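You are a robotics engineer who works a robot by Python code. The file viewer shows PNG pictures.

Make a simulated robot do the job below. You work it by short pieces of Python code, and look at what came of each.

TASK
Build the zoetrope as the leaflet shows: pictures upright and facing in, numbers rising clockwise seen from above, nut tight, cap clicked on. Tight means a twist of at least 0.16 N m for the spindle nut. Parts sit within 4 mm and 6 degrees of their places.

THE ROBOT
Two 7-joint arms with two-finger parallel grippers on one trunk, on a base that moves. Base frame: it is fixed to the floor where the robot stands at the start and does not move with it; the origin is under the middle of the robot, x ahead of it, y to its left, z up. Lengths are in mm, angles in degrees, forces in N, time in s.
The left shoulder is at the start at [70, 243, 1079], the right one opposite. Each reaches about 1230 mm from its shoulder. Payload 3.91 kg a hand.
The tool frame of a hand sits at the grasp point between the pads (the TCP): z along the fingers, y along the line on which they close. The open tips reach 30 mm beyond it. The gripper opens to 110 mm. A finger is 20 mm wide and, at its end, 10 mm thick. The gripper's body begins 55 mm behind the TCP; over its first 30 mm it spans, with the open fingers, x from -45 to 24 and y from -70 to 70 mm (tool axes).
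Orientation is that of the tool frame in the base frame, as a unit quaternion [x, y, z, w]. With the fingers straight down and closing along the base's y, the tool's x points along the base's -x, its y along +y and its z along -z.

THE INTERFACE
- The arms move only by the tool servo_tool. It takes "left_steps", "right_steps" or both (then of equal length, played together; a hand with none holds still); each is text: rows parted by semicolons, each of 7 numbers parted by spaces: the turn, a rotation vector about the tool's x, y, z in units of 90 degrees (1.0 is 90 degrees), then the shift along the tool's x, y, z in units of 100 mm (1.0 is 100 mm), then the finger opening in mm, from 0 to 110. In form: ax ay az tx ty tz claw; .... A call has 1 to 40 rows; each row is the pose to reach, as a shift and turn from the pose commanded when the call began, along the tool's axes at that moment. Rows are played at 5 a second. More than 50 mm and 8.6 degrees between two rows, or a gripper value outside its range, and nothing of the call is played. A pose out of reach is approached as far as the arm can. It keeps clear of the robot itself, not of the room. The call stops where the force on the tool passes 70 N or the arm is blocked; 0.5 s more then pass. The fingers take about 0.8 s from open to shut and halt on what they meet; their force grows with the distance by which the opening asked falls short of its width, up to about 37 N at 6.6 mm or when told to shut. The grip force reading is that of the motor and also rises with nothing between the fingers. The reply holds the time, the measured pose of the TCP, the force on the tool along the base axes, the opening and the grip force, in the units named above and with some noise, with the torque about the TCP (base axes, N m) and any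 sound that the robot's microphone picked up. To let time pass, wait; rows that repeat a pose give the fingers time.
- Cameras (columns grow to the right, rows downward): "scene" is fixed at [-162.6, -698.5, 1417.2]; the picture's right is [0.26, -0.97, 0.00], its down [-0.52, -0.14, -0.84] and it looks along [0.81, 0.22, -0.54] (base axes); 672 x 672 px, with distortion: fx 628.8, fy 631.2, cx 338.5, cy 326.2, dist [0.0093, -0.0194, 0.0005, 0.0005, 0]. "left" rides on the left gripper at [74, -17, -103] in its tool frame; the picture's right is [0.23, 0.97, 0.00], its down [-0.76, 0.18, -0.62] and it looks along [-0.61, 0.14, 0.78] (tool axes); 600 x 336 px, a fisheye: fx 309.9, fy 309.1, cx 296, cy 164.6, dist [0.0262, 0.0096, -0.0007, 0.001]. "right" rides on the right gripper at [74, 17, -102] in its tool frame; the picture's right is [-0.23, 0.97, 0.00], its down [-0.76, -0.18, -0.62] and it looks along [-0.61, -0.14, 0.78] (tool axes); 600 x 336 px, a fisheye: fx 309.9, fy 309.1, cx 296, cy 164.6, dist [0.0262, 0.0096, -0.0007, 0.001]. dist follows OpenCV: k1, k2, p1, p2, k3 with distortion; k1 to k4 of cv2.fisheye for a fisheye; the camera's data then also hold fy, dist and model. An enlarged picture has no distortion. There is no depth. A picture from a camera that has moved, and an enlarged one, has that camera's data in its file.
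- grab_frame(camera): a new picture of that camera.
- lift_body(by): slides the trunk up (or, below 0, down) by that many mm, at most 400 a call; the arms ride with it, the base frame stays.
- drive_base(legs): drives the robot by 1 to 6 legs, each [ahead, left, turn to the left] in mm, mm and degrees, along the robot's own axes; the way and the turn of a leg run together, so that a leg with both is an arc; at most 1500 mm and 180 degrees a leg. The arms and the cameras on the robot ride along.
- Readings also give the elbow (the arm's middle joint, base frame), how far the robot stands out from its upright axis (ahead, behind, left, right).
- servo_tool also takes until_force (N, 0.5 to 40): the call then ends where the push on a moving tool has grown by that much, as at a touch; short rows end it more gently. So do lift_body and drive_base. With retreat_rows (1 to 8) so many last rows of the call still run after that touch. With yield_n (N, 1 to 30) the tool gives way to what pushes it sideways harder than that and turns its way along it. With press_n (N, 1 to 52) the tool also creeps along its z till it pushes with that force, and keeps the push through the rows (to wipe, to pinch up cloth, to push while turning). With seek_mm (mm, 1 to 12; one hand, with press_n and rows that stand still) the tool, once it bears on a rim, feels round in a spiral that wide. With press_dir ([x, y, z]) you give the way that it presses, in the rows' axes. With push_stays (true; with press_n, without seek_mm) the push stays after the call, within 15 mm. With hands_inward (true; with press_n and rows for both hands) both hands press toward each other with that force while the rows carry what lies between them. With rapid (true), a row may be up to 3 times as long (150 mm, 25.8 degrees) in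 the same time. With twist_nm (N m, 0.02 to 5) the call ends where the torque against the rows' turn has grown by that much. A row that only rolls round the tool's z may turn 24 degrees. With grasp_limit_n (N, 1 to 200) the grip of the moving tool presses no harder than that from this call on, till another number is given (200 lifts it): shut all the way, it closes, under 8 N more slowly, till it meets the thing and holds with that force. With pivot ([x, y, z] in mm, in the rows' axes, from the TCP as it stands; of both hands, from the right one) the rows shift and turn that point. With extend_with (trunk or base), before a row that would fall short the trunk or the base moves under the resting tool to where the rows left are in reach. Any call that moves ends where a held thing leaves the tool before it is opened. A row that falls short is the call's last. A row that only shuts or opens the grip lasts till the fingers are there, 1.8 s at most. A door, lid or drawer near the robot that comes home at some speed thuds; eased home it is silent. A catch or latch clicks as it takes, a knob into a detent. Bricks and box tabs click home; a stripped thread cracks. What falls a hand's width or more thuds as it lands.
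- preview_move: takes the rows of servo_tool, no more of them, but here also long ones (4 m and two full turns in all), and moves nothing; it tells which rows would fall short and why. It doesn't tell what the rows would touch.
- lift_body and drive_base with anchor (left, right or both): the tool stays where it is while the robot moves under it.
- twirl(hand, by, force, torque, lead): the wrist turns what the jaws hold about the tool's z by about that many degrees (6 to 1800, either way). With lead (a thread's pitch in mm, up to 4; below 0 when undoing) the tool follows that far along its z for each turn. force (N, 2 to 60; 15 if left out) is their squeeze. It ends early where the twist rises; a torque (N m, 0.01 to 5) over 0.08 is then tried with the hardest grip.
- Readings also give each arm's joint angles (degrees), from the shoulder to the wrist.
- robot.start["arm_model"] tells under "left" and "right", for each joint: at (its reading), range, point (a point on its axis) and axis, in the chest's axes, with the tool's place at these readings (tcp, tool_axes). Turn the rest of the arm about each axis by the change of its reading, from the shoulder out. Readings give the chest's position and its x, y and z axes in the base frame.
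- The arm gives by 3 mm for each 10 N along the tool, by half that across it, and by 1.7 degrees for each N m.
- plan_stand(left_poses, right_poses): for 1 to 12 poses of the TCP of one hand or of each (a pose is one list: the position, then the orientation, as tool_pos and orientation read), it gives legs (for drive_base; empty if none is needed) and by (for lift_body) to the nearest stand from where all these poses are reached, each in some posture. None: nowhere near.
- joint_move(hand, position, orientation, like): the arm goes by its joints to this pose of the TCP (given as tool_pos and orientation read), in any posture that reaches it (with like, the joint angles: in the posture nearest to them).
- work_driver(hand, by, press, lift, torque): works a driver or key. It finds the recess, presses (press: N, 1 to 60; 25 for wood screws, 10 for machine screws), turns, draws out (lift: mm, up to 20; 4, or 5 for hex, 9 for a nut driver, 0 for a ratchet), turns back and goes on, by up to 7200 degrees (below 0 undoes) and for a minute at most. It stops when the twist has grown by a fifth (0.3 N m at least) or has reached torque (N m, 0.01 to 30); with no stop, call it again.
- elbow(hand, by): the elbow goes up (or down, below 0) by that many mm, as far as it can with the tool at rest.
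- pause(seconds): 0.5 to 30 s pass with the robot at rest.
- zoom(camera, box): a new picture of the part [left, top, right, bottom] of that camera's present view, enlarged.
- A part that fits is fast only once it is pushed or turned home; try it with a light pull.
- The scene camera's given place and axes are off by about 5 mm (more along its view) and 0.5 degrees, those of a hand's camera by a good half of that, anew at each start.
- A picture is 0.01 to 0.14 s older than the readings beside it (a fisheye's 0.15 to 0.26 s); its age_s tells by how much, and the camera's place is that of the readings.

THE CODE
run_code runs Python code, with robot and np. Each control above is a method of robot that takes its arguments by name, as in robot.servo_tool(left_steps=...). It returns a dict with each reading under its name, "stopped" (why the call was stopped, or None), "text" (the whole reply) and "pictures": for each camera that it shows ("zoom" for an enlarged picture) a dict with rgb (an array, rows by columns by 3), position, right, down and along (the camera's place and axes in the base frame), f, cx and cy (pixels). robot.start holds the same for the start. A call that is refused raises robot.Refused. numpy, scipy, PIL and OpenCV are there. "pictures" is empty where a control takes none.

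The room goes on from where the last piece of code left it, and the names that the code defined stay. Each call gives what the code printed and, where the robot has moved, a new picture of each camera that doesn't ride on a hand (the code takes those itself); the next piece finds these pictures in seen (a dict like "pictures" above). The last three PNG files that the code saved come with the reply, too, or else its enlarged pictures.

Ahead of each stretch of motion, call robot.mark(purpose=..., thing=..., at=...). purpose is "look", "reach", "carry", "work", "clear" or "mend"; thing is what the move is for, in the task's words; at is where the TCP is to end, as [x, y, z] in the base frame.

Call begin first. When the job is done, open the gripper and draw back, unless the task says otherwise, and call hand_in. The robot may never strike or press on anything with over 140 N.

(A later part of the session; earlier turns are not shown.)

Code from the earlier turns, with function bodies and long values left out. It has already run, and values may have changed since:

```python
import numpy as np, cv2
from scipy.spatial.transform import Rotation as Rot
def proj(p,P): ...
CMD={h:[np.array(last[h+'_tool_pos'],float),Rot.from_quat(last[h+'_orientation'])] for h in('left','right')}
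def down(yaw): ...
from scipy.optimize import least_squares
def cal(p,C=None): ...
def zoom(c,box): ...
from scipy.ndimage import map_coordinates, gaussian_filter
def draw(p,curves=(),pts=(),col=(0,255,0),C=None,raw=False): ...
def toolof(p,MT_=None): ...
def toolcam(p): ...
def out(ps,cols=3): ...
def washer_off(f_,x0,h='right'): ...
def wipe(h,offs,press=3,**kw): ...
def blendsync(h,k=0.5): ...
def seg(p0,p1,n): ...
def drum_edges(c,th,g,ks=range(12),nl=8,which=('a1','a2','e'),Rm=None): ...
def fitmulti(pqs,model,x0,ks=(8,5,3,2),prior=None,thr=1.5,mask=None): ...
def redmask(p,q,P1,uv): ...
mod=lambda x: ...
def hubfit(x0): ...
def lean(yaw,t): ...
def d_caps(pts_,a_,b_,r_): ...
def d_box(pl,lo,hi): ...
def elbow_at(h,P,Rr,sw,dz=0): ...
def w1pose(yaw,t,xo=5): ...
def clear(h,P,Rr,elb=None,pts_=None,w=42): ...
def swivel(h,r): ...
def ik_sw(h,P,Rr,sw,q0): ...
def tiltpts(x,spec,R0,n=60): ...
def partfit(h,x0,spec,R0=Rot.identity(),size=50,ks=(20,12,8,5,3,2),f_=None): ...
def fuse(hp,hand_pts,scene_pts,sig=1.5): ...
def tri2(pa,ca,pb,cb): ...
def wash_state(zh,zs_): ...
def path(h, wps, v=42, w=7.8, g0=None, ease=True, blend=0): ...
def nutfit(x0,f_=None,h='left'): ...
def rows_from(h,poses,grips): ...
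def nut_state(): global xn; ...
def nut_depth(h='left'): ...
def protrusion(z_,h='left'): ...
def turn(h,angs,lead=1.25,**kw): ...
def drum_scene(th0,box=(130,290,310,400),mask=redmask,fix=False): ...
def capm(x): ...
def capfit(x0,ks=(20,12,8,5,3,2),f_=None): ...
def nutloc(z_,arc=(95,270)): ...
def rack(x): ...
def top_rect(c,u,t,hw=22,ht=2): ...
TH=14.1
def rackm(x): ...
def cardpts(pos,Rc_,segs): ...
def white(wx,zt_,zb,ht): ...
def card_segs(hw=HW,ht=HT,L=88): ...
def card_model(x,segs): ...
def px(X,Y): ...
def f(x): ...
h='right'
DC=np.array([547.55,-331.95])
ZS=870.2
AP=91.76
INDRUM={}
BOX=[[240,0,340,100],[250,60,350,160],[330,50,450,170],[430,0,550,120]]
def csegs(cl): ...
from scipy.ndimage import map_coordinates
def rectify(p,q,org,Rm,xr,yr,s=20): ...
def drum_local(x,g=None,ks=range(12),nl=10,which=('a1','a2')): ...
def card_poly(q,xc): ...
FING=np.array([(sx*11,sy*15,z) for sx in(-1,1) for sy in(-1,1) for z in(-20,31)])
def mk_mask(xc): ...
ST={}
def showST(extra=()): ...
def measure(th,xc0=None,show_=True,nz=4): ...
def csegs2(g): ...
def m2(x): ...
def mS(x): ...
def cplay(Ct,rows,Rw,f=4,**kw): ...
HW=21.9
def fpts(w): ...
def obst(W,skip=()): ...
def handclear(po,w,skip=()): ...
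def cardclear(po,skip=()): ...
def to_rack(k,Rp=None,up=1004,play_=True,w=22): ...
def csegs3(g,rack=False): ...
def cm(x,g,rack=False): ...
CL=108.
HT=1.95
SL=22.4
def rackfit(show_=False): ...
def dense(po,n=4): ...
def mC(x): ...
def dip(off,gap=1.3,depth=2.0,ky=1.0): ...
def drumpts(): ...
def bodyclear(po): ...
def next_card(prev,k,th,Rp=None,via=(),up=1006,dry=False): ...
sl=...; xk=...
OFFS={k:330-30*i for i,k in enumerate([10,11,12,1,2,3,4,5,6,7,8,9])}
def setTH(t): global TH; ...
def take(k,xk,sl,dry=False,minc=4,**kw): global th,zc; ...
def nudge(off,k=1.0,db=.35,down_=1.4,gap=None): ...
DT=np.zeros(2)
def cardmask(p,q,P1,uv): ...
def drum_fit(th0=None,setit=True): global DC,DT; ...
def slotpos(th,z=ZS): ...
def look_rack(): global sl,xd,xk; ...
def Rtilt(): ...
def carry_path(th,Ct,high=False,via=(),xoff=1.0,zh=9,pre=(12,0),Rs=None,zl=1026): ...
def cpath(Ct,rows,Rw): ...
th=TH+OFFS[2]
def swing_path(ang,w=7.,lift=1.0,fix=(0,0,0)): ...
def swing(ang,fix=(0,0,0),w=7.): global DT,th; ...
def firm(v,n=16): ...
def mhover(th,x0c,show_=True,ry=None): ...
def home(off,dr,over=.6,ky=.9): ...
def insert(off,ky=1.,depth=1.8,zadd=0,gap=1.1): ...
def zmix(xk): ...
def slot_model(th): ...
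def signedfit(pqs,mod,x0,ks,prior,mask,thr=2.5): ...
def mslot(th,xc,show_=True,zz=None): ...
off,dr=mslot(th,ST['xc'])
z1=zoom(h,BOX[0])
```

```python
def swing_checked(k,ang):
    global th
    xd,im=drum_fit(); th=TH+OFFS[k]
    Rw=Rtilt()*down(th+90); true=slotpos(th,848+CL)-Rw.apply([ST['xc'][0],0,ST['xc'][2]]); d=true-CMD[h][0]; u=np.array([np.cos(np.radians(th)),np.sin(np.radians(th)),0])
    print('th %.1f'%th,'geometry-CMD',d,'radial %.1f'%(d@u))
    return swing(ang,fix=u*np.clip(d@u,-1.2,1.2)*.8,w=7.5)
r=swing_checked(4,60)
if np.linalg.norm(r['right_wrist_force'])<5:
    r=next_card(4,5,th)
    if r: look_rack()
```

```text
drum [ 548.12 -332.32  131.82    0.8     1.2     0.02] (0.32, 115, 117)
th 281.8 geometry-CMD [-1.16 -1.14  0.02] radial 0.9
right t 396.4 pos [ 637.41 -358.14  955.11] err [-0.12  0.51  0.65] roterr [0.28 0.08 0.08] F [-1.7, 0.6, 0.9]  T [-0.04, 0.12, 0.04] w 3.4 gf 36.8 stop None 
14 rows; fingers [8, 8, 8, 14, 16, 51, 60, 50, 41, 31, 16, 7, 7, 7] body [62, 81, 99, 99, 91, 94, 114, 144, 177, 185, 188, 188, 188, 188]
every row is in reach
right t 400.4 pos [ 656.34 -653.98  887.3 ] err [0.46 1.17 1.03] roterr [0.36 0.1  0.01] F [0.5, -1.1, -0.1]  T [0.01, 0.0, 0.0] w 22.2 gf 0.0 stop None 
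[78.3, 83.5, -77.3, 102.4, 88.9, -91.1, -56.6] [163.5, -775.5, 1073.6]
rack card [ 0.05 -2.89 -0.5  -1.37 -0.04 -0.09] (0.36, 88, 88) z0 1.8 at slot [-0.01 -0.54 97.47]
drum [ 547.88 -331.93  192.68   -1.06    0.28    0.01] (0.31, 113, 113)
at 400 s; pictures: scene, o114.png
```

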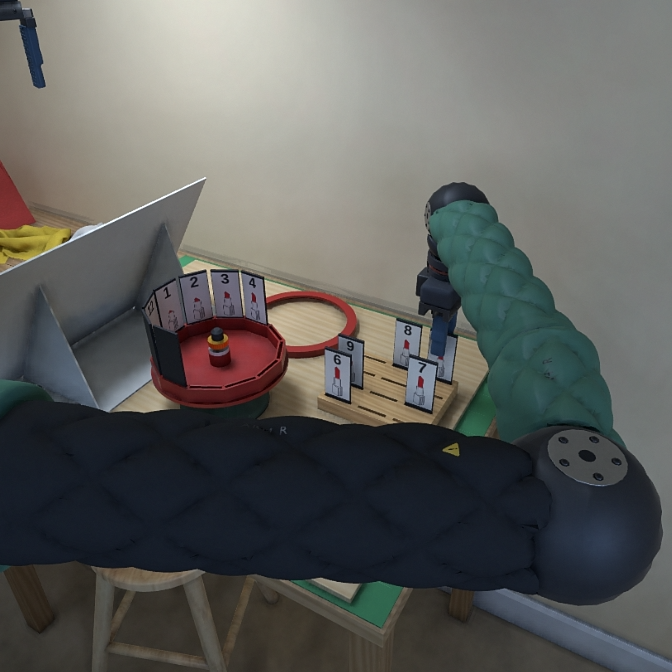

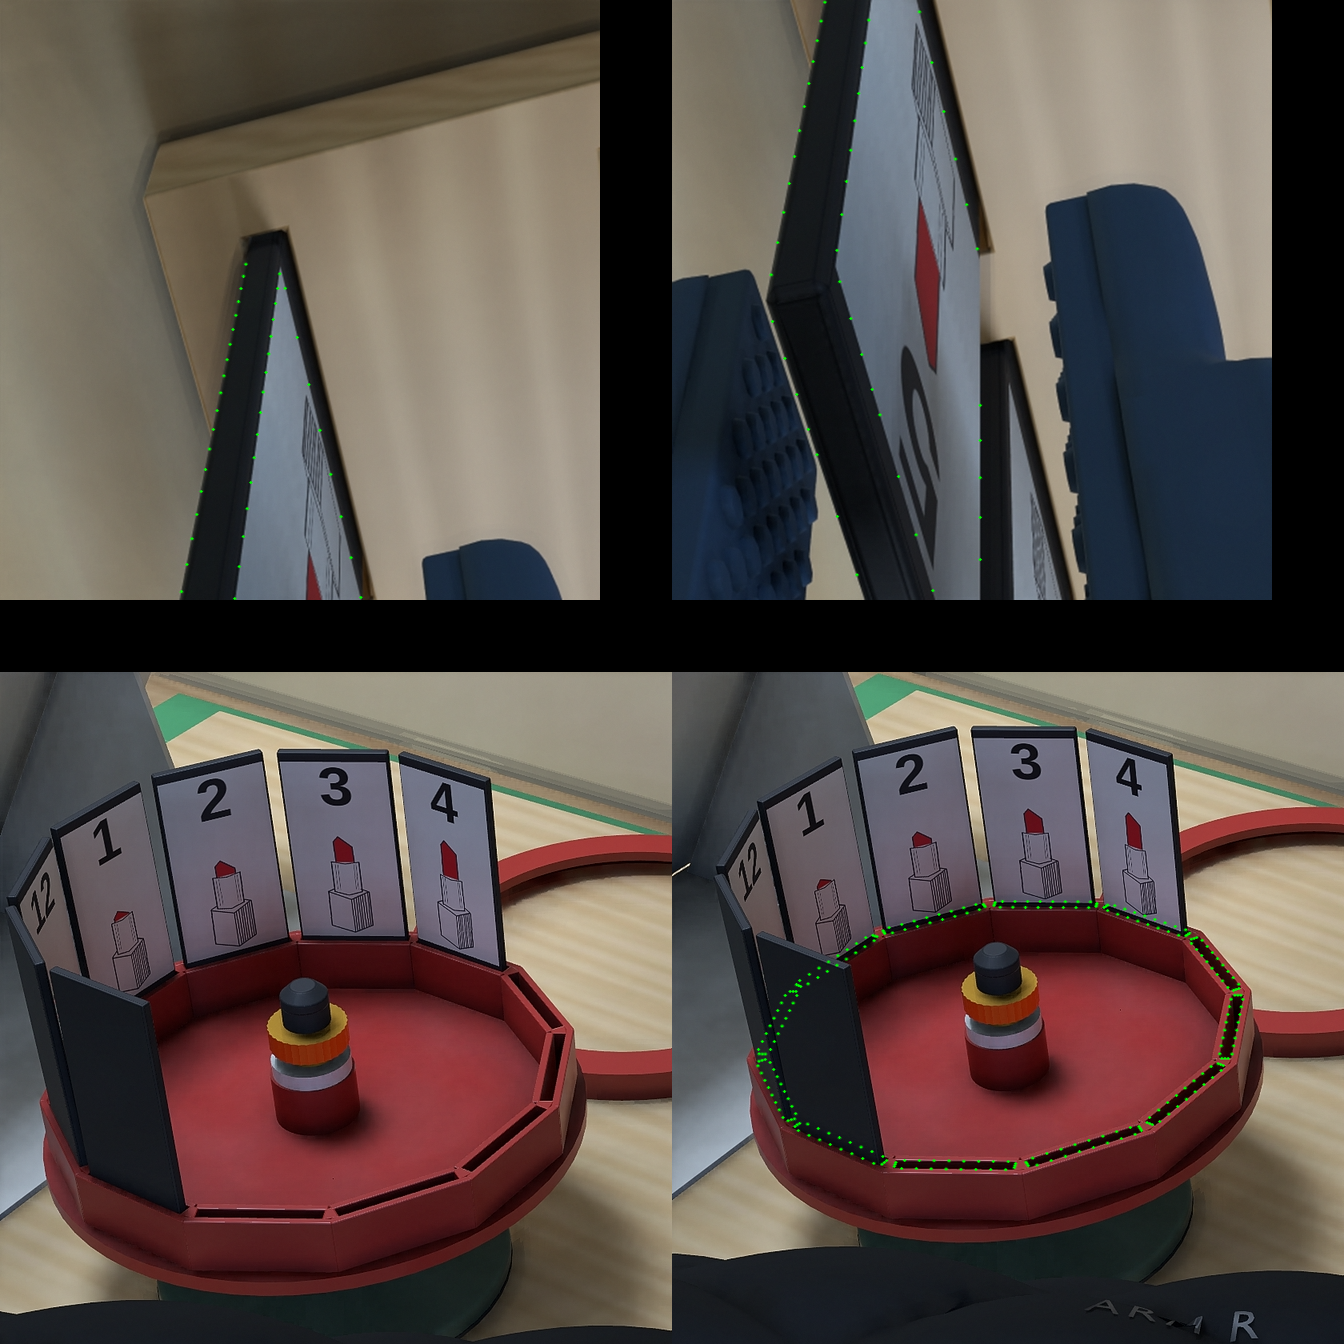

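```python
def dip(off,gap=1.2,stop=-.8):
    dx=-gap-off[0]; dy=-off[1]; H=-off[2]+stop
    fr=[.2,.55,.82,.95,1] if H>7 else [.3,.7,.92,1]
    return cplay(ST['Ct'],[(dx*min(1,f_*1.3),dy*min(1,f_*1.3),H*f_,0) for f_ in fr],ST['Rw'],f=3)
def home(off,dr,over=.6,ky=1.,gmin=1.0):
    gap=-off[0]; t=dr[1]; d0=off[2]; a=gap+over; b=gap-.2; dy=-off[1]*ky; yw=np.degrees(over/AP)*.5-dr[2]*.7
    win=-np.radians(t)*2*HW; ds=min(2.0,win*.6); rows=[]; z_=0
    if d0<ds-.5:
        dx=min(0,gap-gmin); z_=ds-d0
        rows+=[(dx,dy,0,0,yw*.5)] if max(abs(dy),abs(dx))>.3 else []
        n_=int(np.ceil(z_/1.4)); rows+=[(dx,dy,z_*(i+1)/n_,0,yw*.7) for i in range(n_)]
    elif d0>win-.6: z_=win-.9-d0
    rows+=[(a*.55,dy*(1 if rows else .5),z_,0,yw*.85),(a,dy,z_+.2,0,yw)]; z_+=.2
    while d0+z_<win+1.2: z_+=1.2; rows.append((a,dy,z_,0,yw))
    for dd,k in((7.5,.25),(10.5,.55),(14,.85),(17.5,1)):
        rows.append((a+(b-a)*min(1,k*1.3),dy,dd-d0,t*k,yw))
    rows+=[(b,dy,dd-d0,t,yw) for dd in np.arange(19.6,28,1.3)]
    r=cplay(ST['Ct'],rows,ST['Rw'],f=4); print('depth %.1f'%(d0+r['went'])); r['depth']=d0+r['went']; return r
r=take(5,zmix(xk),sl,pre=(10,-4),xoff=0,zh=8)
if r:
    off,dr=mhover(th,ST['x0c'])
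    if abs(off[0])<4 and abs(off[1])<3 and -13<off[2]<-4: r=dip(off); off,dr=mslot(th,ST['xc'])
```

```text
16 rows; card clearance [14, 14, 14, 14, 14, 13, 26, 35, 37, 31, 31, 35, 16, 11, 7, 6]
fingers [26, 26, 27, 49, 80, 105, 111, 112, 111, 110, 87, 60, 46, 34, 24, 22] body [188, 188, 188, 188, 188, 187, 185, 187, 161, 143, 132, 128, 121, 107, 95, 91]
every row is in reach
right t 400.9 pos [ 656.73 -654.08  886.93] err [0.85 1.06 0.66] roterr [0.41 0.15 0.02] F [-0.5, 0.2, 0.2] [0.12, 0.05, -0.32] T [-0.01, 0.01, 0.02] w 3.0 gf 36.8 stop None 
right t 404.5 pos [ 603.72 -403.49  988.89] err [-0.74 -0.58 -0.72] roterr [0.12 0.04 0.08] F [-0.5, -0.1, -0.4]  T [0.01, 0.0, -0.05] w 3.0 gf 36.8 stop None 
[88.7, 75.3, -76.0, 124.4, 95.8, -97.1, 6.7] [241.2, -754.2, 1087.6]
card [-0.05 -0.14  0.68 -0.07  0.04 -0.03] (0.4, 78, 86)
slot [ -0.89  -1.57 119.25   0.21   4.53   0.19] (0.27, 102, 102) spread [0.01 0.01 0.02] exp [ -0.2  -0.3 118.    0.1   4.5   0.1]
  corner from slot end [ 1.18  1.44 -8.76] rot [-0.28 -4.5  -0.22]
went 6.8 of 8.0 right t 405.8 pos [ 607.46 -403.47  981.3 ] err [ 0.32 -0.94 -0.33] roterr [0.15 0.05 0.14] F [0.3, -0.1, -0.7]  T [0.0, -0.02, 0.03] w 3.0 gf 36.8 stop  
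slot [  1.3    0.33 110.98   0.11   4.58   0.24] (0.29, 114, 114) spread [0.05 2.3  0.54] exp [  2.1   2.1 110.2   0.2   4.5   0.1]
  corner from slot end [-1.66 -0.43 -0.66] rot [-0.17 -4.54 -0.27]
at 406 s; pictures: scene, o115.png, o116.png
```

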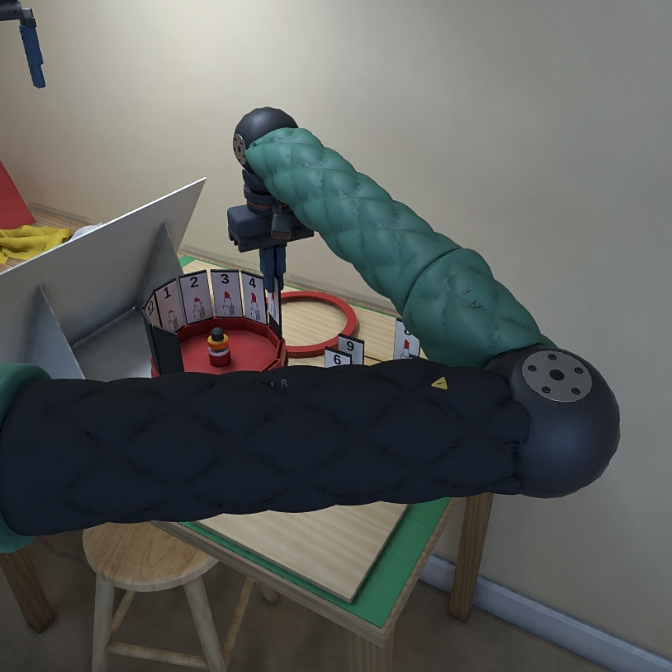

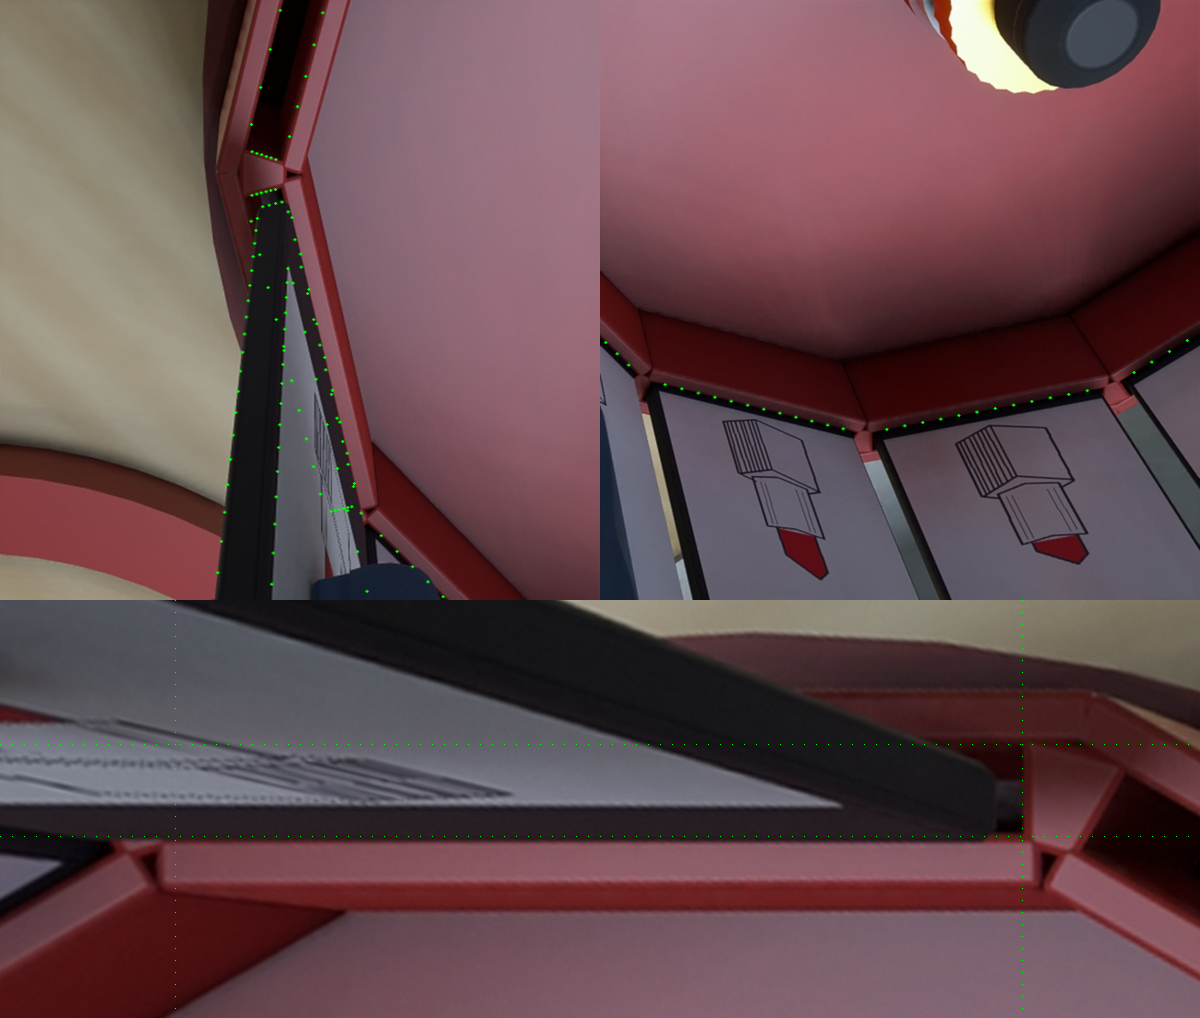

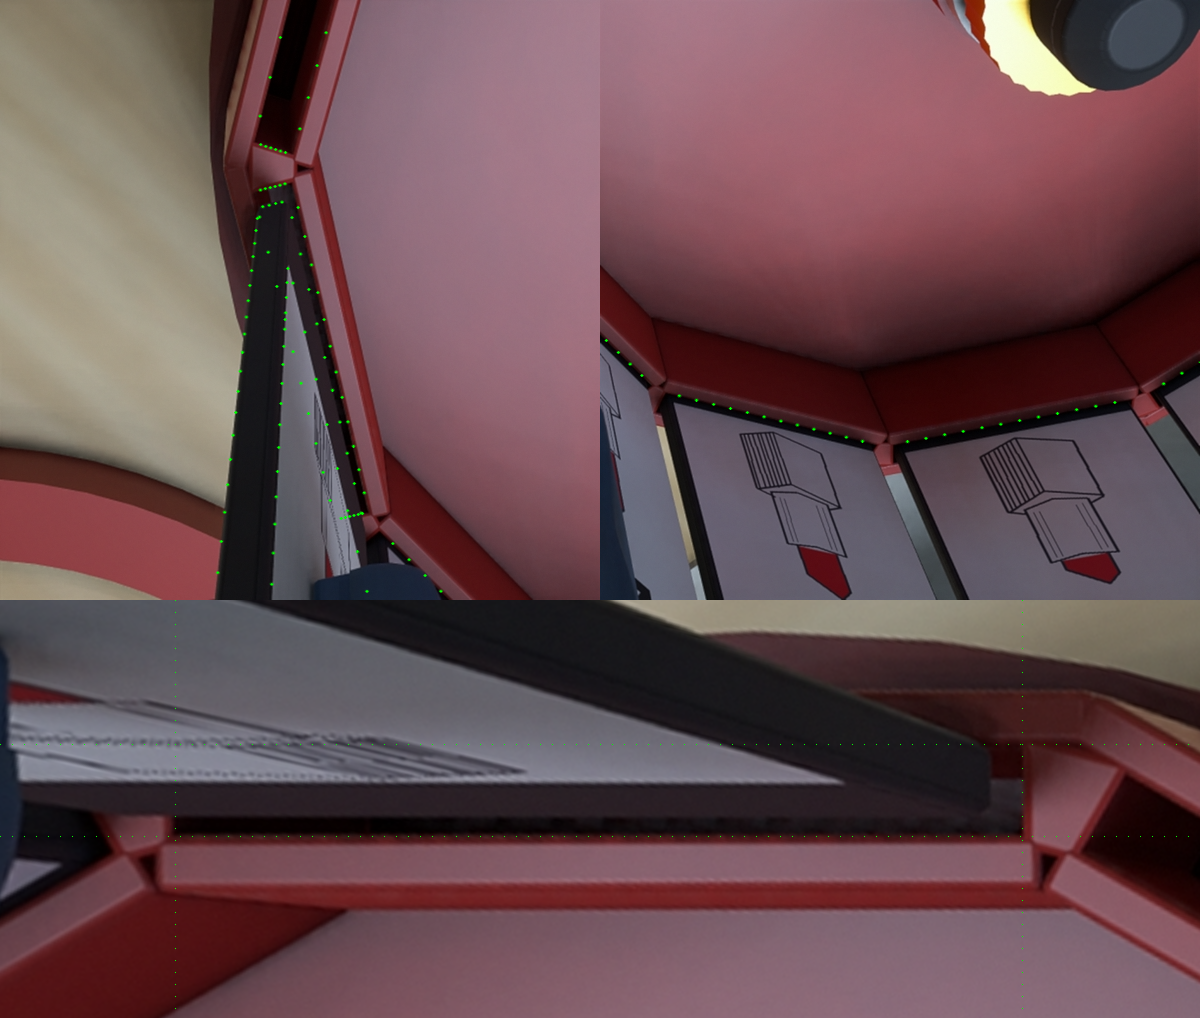

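```python
r=home(off+[0,-.1,0],dr); z1=zoom(h,BOX[0]); out([z1],1)
```

```text
went 28.5 of 29.6 right t 410.4 pos [ 611.1  -398.52  954.84] err [-0.88 -0.63  1.69] roterr [ 0.36 -0.04 -0.1 ] F [0.1, 0.1, 0.7]  T [0.01, -0.01, -0.03] w 3.0 gf 36.8 stop stopped in row 19 (right hand): the forc 
depth 27.8
at 410 s; pictures: scene, o117.png
```

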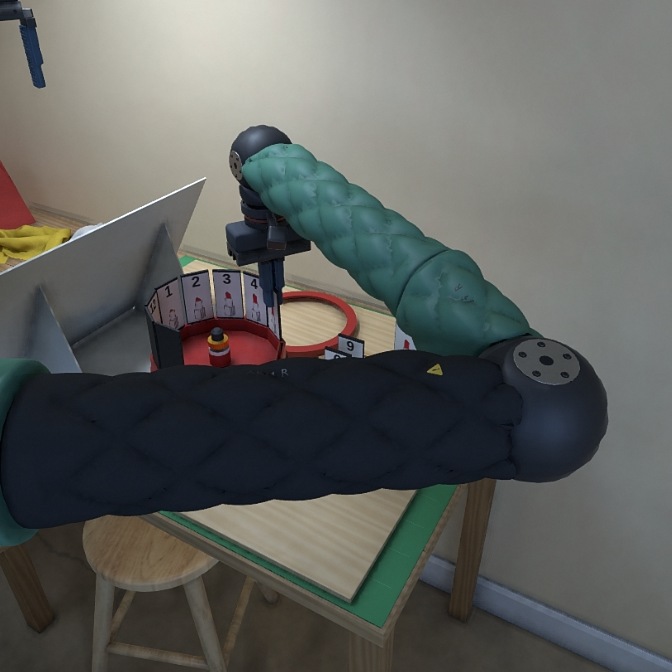

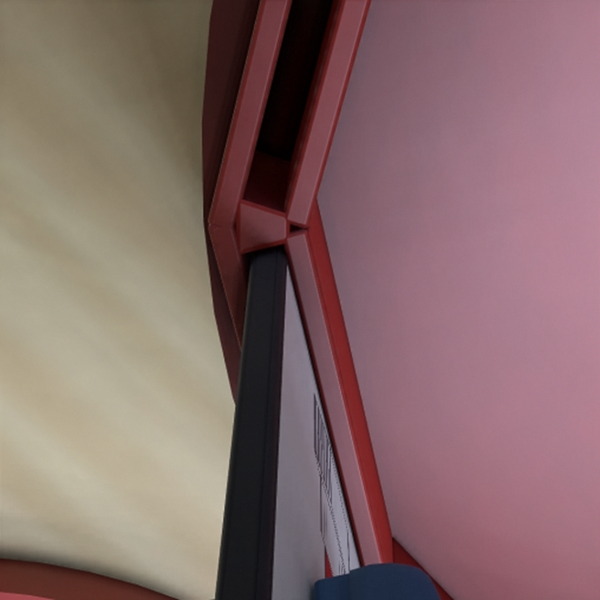

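```python
r=next_card(5,6,th)
if r: look_rack()
```

```text
12 rows; fingers [7, 7, 6, 10, 4, 18, 44, 30, 14, 7, 7, 7] body [57, 75, 94, 95, 83, 70, 66, 69, 63, 59, 58, 58]
every row is in reach
not played
at 410 s; pictures: scene
```

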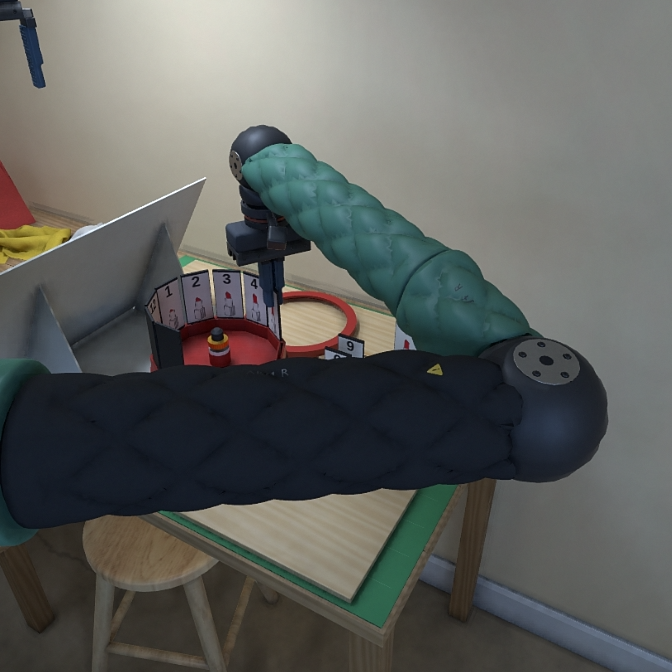

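```python
r=next_card(5,6,th,up=1016)
if r: look_rack()
```

```text
12 rows; fingers [7, 7, 7, 16, 9, 11, 39, 33, 16, 7, 7, 7] body [58, 77, 98, 106, 93, 78, 68, 69, 64, 59, 58, 58]
every row is in reach
right t 413.9 pos [ 568.01 -513.42  885.39] err [-1.38 -0.7  -0.88] roterr [0.47 0.17 0.09] F [-0.5, -0.7, -0.4]  T [0.04, 0.0, 0.0] w 22.1 gf 0.2 stop None 
[78.6, 86.2, -78.5, 123.0, 89.6, -90.4, -38.6] [140.7, -781.5, 1074.8]
rack card [-1.71  0.43  0.67  0.41  0.21 -0.12] (0.29, 87, 87) z0 -0.1 at slot [-1.36 -0.27 98.66]
drum [ 547.39 -331.91  192.68   -0.56    0.4     0.  ] (0.29, 88, 88)
at 414 s; pictures: scene, o118.png
```

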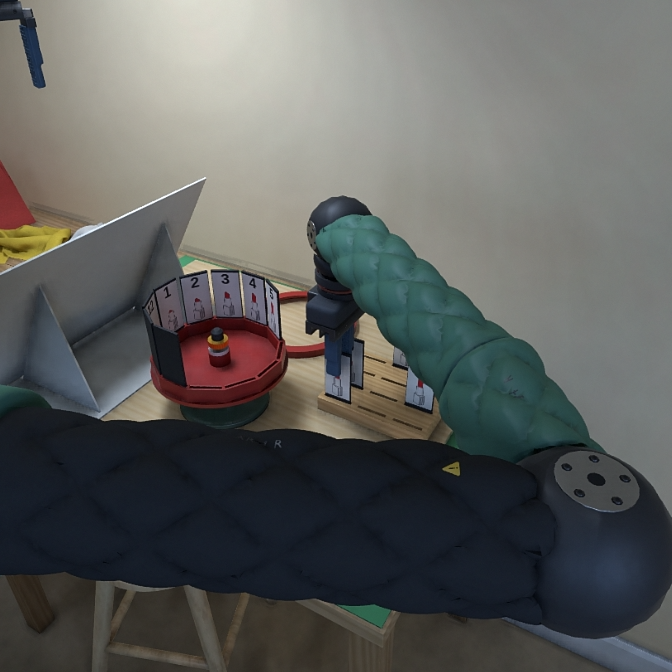

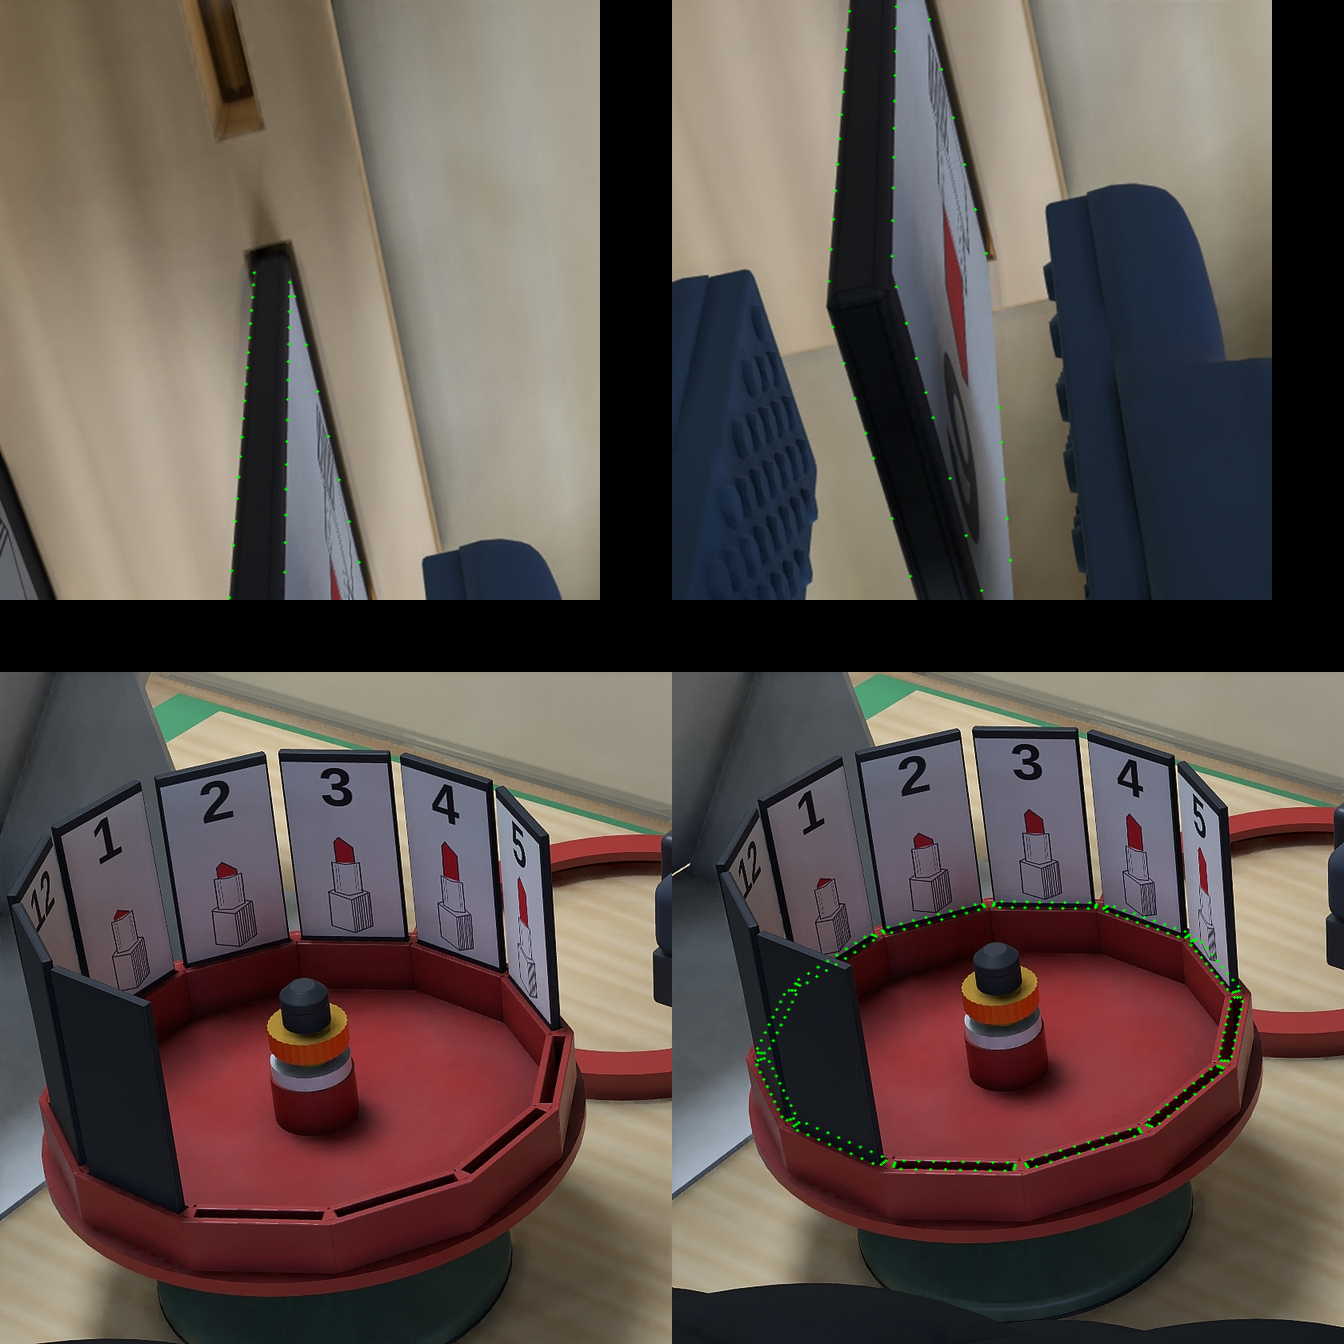

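```python
def bring(k,**kw):
    global off,dr
    r=take(k,zmix(xk),sl,**kw)
    if r:
        off,dr=mhover(th,ST['x0c'],show_=False)
        if abs(off[0])<4 and abs(off[1])<3 and -13<off[2]<-4: r=dip(off); off,dr=mslot(th,ST['xc'])
        else: showST()
    return r
r=bring(6,pre=(9,-8),xoff=0,zh=8,zl=1020)
```

```text
17 rows; card clearance [34, 34, 34, 34, 34, 35, 43, 47, 48, 40, 32, 26, 21, 16, 12, 8, 6]
fingers [17, 21, 27, 51, 83, 93, 86, 77, 70, 63, 58, 54, 52, 45, 34, 25, 23] body [57, 57, 62, 82, 110, 128, 128, 126, 125, 125, 125, 126, 127, 120, 107, 94, 90]
every row is in reach
right t 414.7 pos [ 569.37 -512.37  885.79] err [-0.02  0.36 -0.49] roterr [0.02 0.13 0.02] F [-0.4, 0.0, 0.4] [0.17, 0.19, 0.2] T [0.02, -0.02, -0.02] w 3.1 gf 37.3 stop None 
right t 418.5 pos [ 558.44 -421.22  987.96] err [-0.43  1.19 -0.48] roterr [ 0.06  0.16 -0.12] F [0.4, 0.9, 0.2]  T [-0.01, 0.02, -0.02] w 3.1 gf 37.1 stop None 
[88.1, 80.6, -75.2, 129.6, 95.2, -97.1, 36.7] [192.2, -771.0, 1090.8]
card [-1.85 -0.1   0.11 -0.13  0.18  0.09] (0.37, 87, 87)
slot [ -1.87  -0.2  119.75   0.12   4.4   -0.03] (0.35, 118, 118) spread [0.   0.   0.01] exp [ -1.2  -1.4 117.4   0.1   4.3  -0.1]
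  corner from slot end [ 0.69  0.38 -9.97] rot [-0.25 -4.22  0.13]
went 8.6 of 9.2 right t 419.8 pos [ 560.48 -422.48  979.39] err [-0.23 -0.01  0.14] roterr [ 0.1   0.14 -0.14] F [-0.1, -0.2, -0.3]  T [-0.01, -0.01, 0.0] w 3.1 gf 37.1 stop  
slot [ -0.31  -0.06 109.51   0.2    4.38   0.03] (0.33, 110, 110) spread [0.   0.   0.02] exp [  0.    0.1 108.7   0.1   4.3  -0.1]
  corner from slot end [-1.65  0.24  0.12] rot [-0.33 -4.21  0.06]
at 420 s; pictures: scene, o119.png
```

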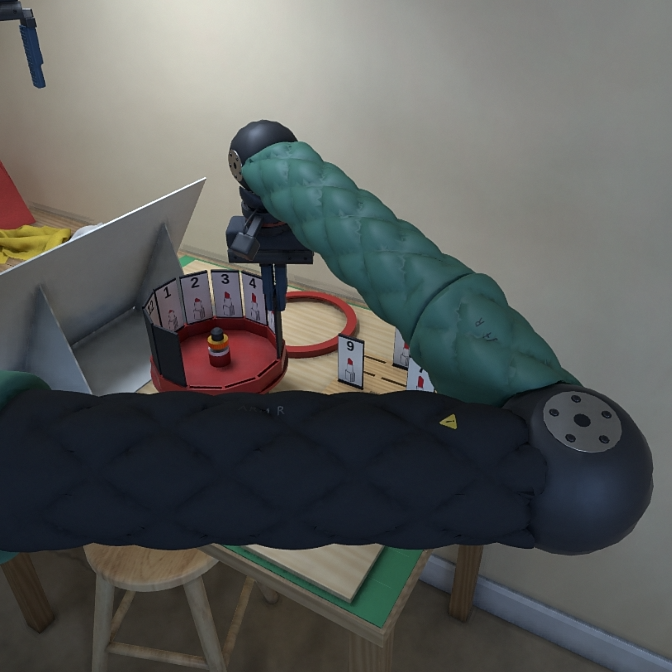

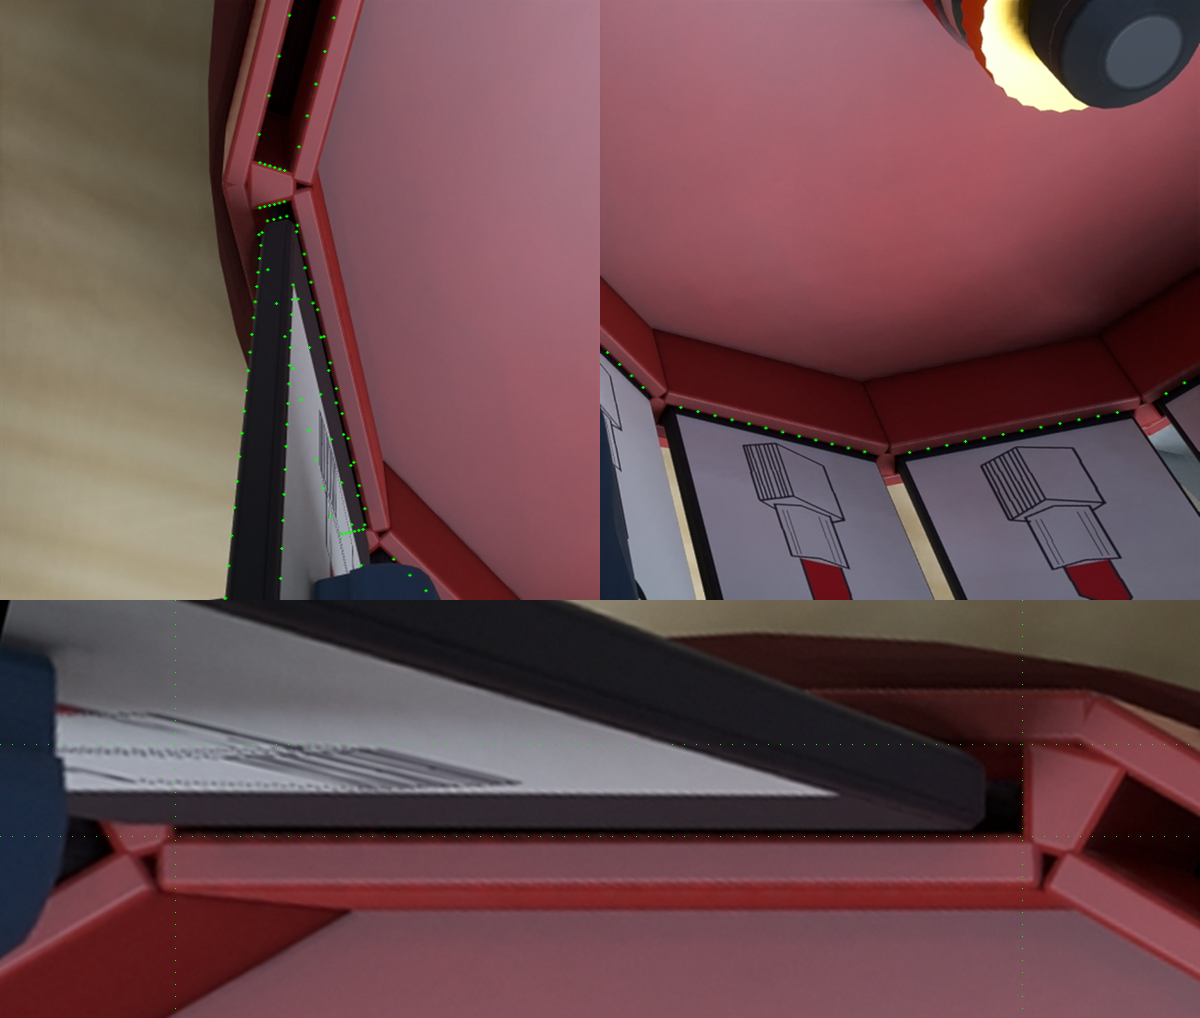

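```python
r=home(off+[-.2,-.1,0],dr); z1=zoom(h,BOX[0]); out([z1],1)
```

```text
went 25.3 of 28.5 right t 423.8 pos [ 566.3  -421.16  954.35] err [-0.42  0.38  0.42] roterr [ 0.12 -0.06  0.01] F [0.1, -0.7, 1.8]  T [-0.01, -0.03, -0.05] w 3.1 gf 37.3 stop stopped in row 17 (right hand): the forc 
depth 25.4
at 424 s; pictures: scene, o120.png
```

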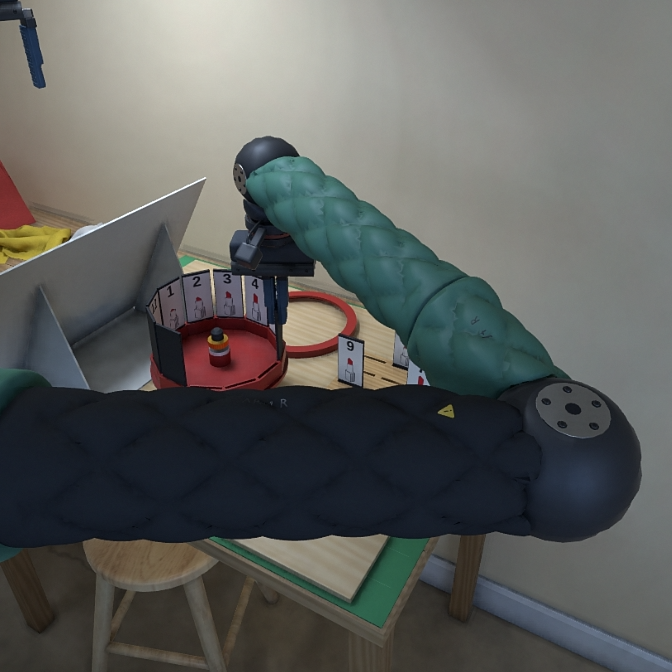

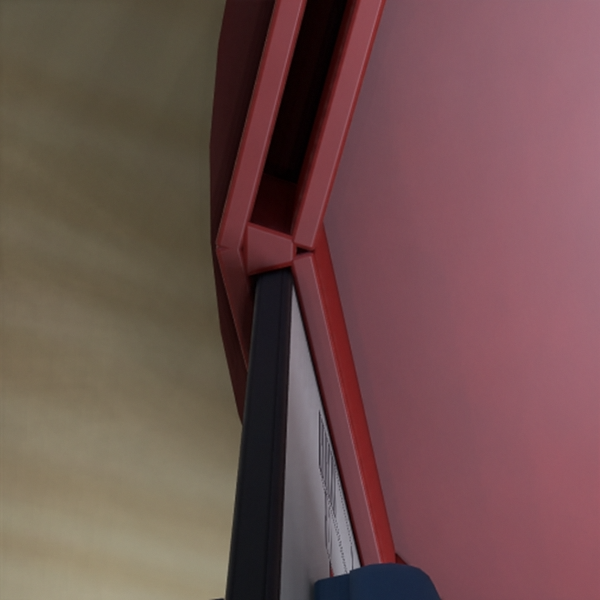

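```python
def drum_fit(th0=None,setit=True):
    global DC,DT
    th0=TH if th0 is None else th0; z_=zoom('scene',(130,290,310,400)); q=cal(z_)
    A,B,C_,tag=slot_model(TH); o=np.array([0,AP,0])
    def mod(x):
        Rm=Rot.from_rotvec([x[3],x[4],0],degrees=True)*down(x[2]+90); c=np.array([x[0],x[1],ZS+x[5]]); return c+Rm.apply(A-o),c+Rm.apply(B-o),c+Rm.apply(C_-o)
    L_=[]
    for k,t_ in INDRUM.items():
        C=np.array([(sx*(HW+.5),sy*(HT+(2.5 if z==0 else .5)),z) for sx in(-1,1) for sy in(-1,1) for z in(0,CL-22)])
        L_.append((cv2.convexHull(proj(q,slotpos(t_,848+CL)+down(t_+90).apply(C)).astype(np.float32)),k,(q['position']-slotpos(t_))@down(t_+90).apply([0,1,0])>150))
    def mask(p,q,idx,uv):
        ok=np.ones(len(uv),bool)
        for poly,k,inside in L_: ok&=np.array([cv2.pointPolygonTest(poly,(float(u),float(v)),True)<-2 for u,v in uv])|((tag[idx]==k)&inside)
        return ok
    best=[]
    for d in(0,-1.5,1.5):
        x,q_=signedfit([(z_,q)],mod,[547.7,-332,th0+d,*DT,0],(8,5,3,2),lambda y:np.r_[firm(y[5]/.15),firm(y[3:5]/2.),firm((y[:2]-[547.7,-332.05])/.6)],mask,thr=5); best.append((q_[1]-30*q_[0],x,q_))
    best.sort(key=lambda b:-b[0]); _,x,q_=best[0]; print('drum',x.round(2),q_)
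    if setit and q_[1]>40 and q_[0]<.55: DC=x[:2].copy(); DT=x[3:5].copy(); setTH(x[2])
    return x,draw(z_,[mod(x)[0]])
INDRUM[6]=th
r=swing_checked(6,60)
if np.linalg.norm(r['right_wrist_force'])<5:
    r=next_card(6,7,th,up=1010)
    if r: look_rack()
```

```text
drum [ 547.92 -332.44  192.37    1.25    0.45    0.01] (0.25, 114, 117)
th 282.4 geometry-CMD [-0.27 -2.77  0.05] radial 2.6
right t 426.2 pos [ 635.08 -360.58  955.63] err [-0.68  0.26  1.1 ] roterr [0.3  0.26 0.05] F [0.5, -0.6, 1.1]  T [-0.08, 0.03, 0.01] w 3.1 gf 36.6 stop None 
14 rows; fingers [7, 7, 7, 18, 19, 47, 61, 51, 43, 31, 15, 7, 7, 7] body [62, 81, 100, 105, 96, 97, 98, 111, 138, 163, 167, 165, 165, 165]
every row is in reach
right t 430.2 pos [ 578.76 -634.41  884.49] err [ 0.15  0.44 -1.78] roterr [0.25 0.08 0.1 ] F [0.3, -0.5, -0.8]  T [0.02, -0.02, -0.01] w 22.3 gf 0.0 stop None 
[74.6, 91.0, -75.4, 113.0, 89.9, -89.0, -53.4] [98.2, -782.8, 1089.0]
rack card [-0.14 -1.83  3.49 -1.41  0.05  0.09] (0.3, 89, 89) z0 -1.0 at slot [ -0.06   0.58 101.46]
drum [ 547.35 -332.33  253.04   -0.12   -0.05   -0.04] (0.21, 118, 120)
at 430 s; pictures: scene, o121.png
```

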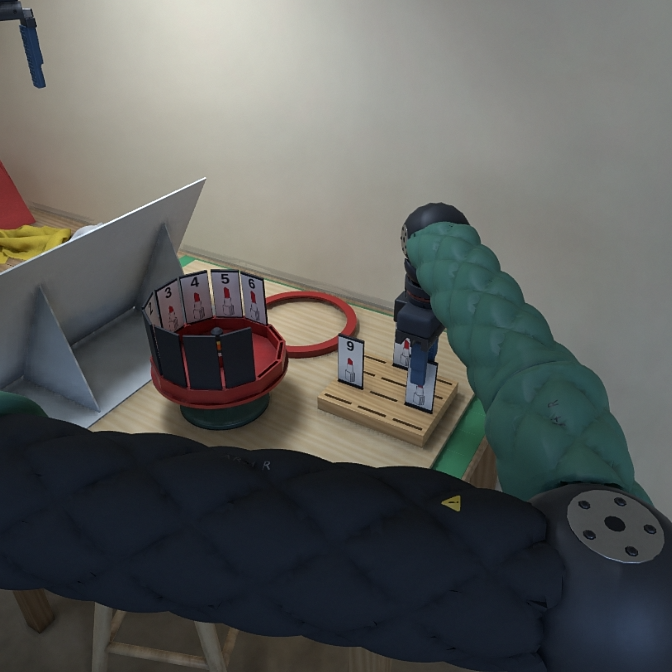

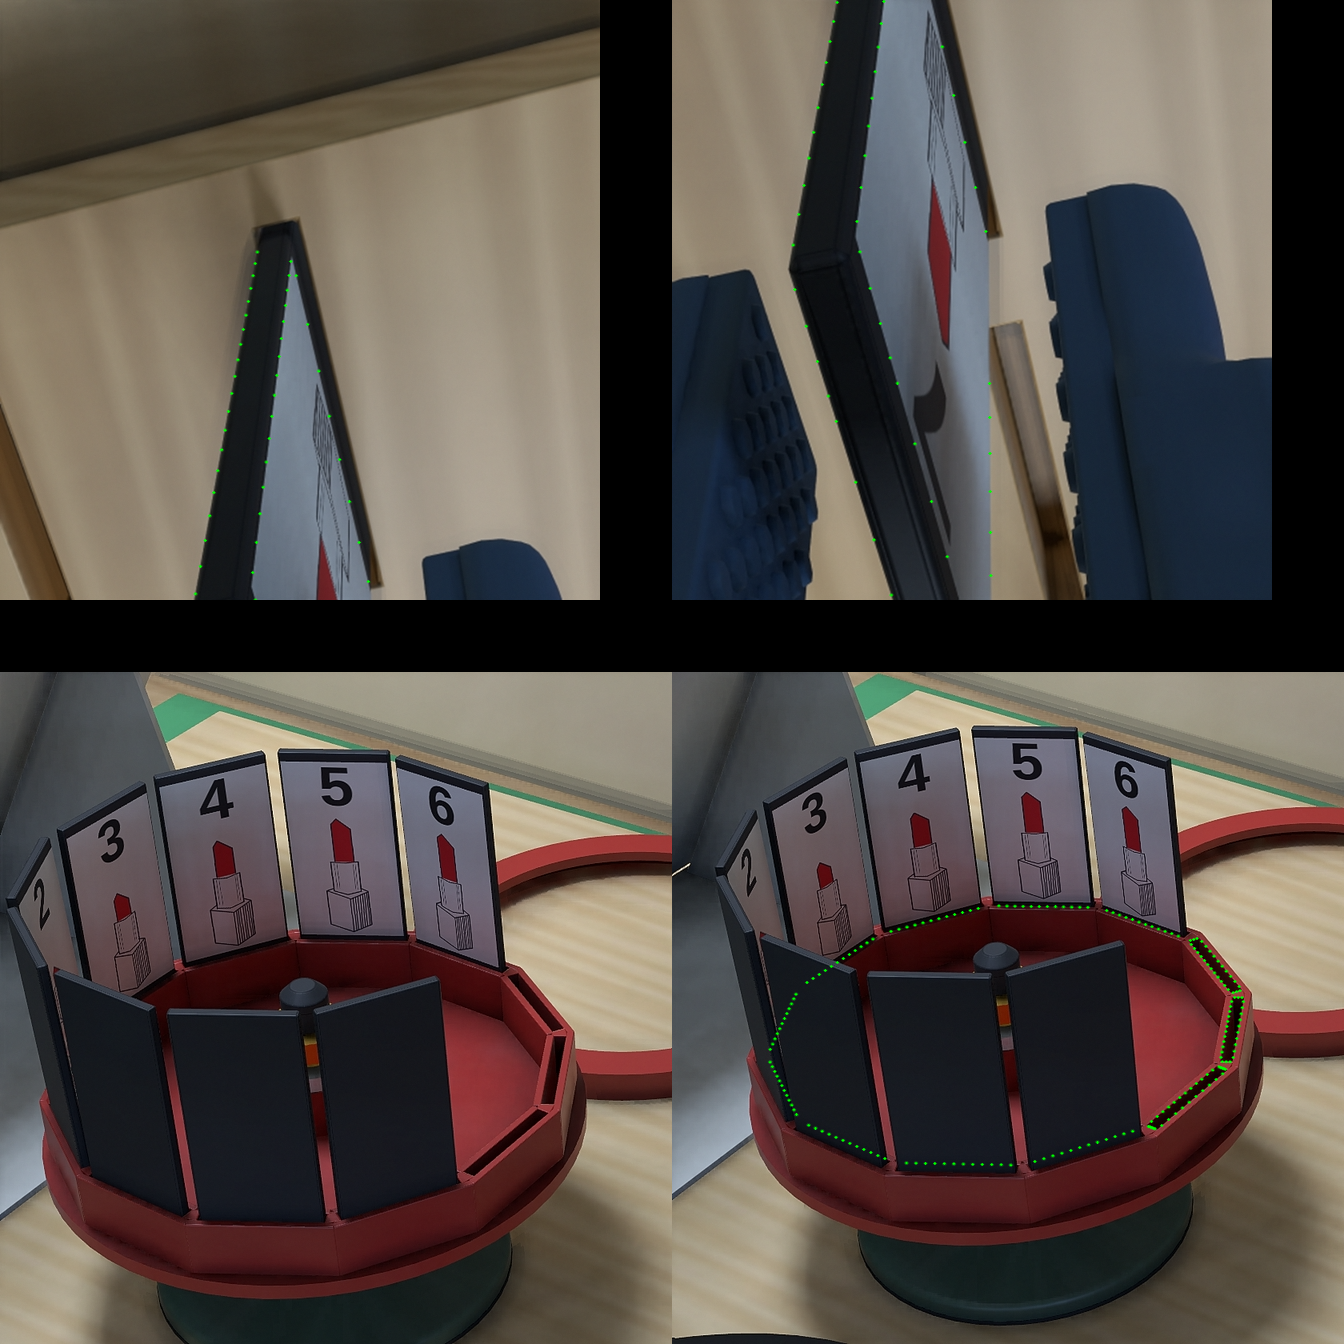

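```python
r=bring(7,pre=(10,-4),xoff=0,zh=8.5)
```

```text
15 rows; card clearance [72, 72, 72, 72, 72, 67, 42, 32, 32, 34, 38, 15, 9, 6, 4]
fingers [63, 64, 70, 83, 106, 125, 118, 111, 110, 96, 65, 46, 34, 24, 22] body [165, 165, 167, 175, 190, 196, 174, 152, 142, 132, 127, 121, 108, 95, 90]
every row is in reach
right t 430.8 pos [ 578.55 -634.41  884.52] err [-0.06  0.44 -1.76] roterr [0.3  0.13 0.12] F [0.1, 0.9, 0.5] [0.21, -0.29, -0.09] T [0.01, 0.0, -0.01] w 2.8 gf 37.3 stop None 
right t 434.3 pos [ 604.52 -403.56  989.21] err [0.83 1.36 0.38] roterr [-0.06  0.    0.16] F [-1.1, 0.9, 0.1]  T [-0.04, 0.0, 0.01] w 2.8 gf 36.6 stop None 
[85.1, 75.5, -72.6, 124.4, 95.3, -96.7, 6.0] [239.9, -759.6, 1085.0]
card [-1.4  -0.28  0.03 -0.17  0.17  0.05] (0.47, 84, 86)
slot [  1.61  -0.33 119.18   0.04   4.53   0.27] (0.37, 107, 108) spread [0.01 0.   0.05] exp [  2.1  -0.4 119.   -0.    4.4   0.2]
  corner from slot end [-2.36  0.29 -9.66] rot [-0.2  -4.36 -0.23]
went 8.3 of 8.9 right t 435.6 pos [ 601.57 -404.09  980.56] err [-1.46  1.88  0.59] roterr [-0.   -0.    0.21] F [0.4, 1.2, 0.3]  T [0.01, 0.0, 0.01] w 2.8 gf 36.7 stop  
slot [ -0.93  -0.26 110.35   0.1    4.52   0.33] (0.35, 96, 96) spread [0.83 1.43 0.23] exp [ -0.9  -2.1 110.6   0.    4.4   0.2]
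  corner from slot end [-0.53  0.2  -0.66] rot [-0.26 -4.35 -0.29]
at 436 s; pictures: scene, o122.png
```

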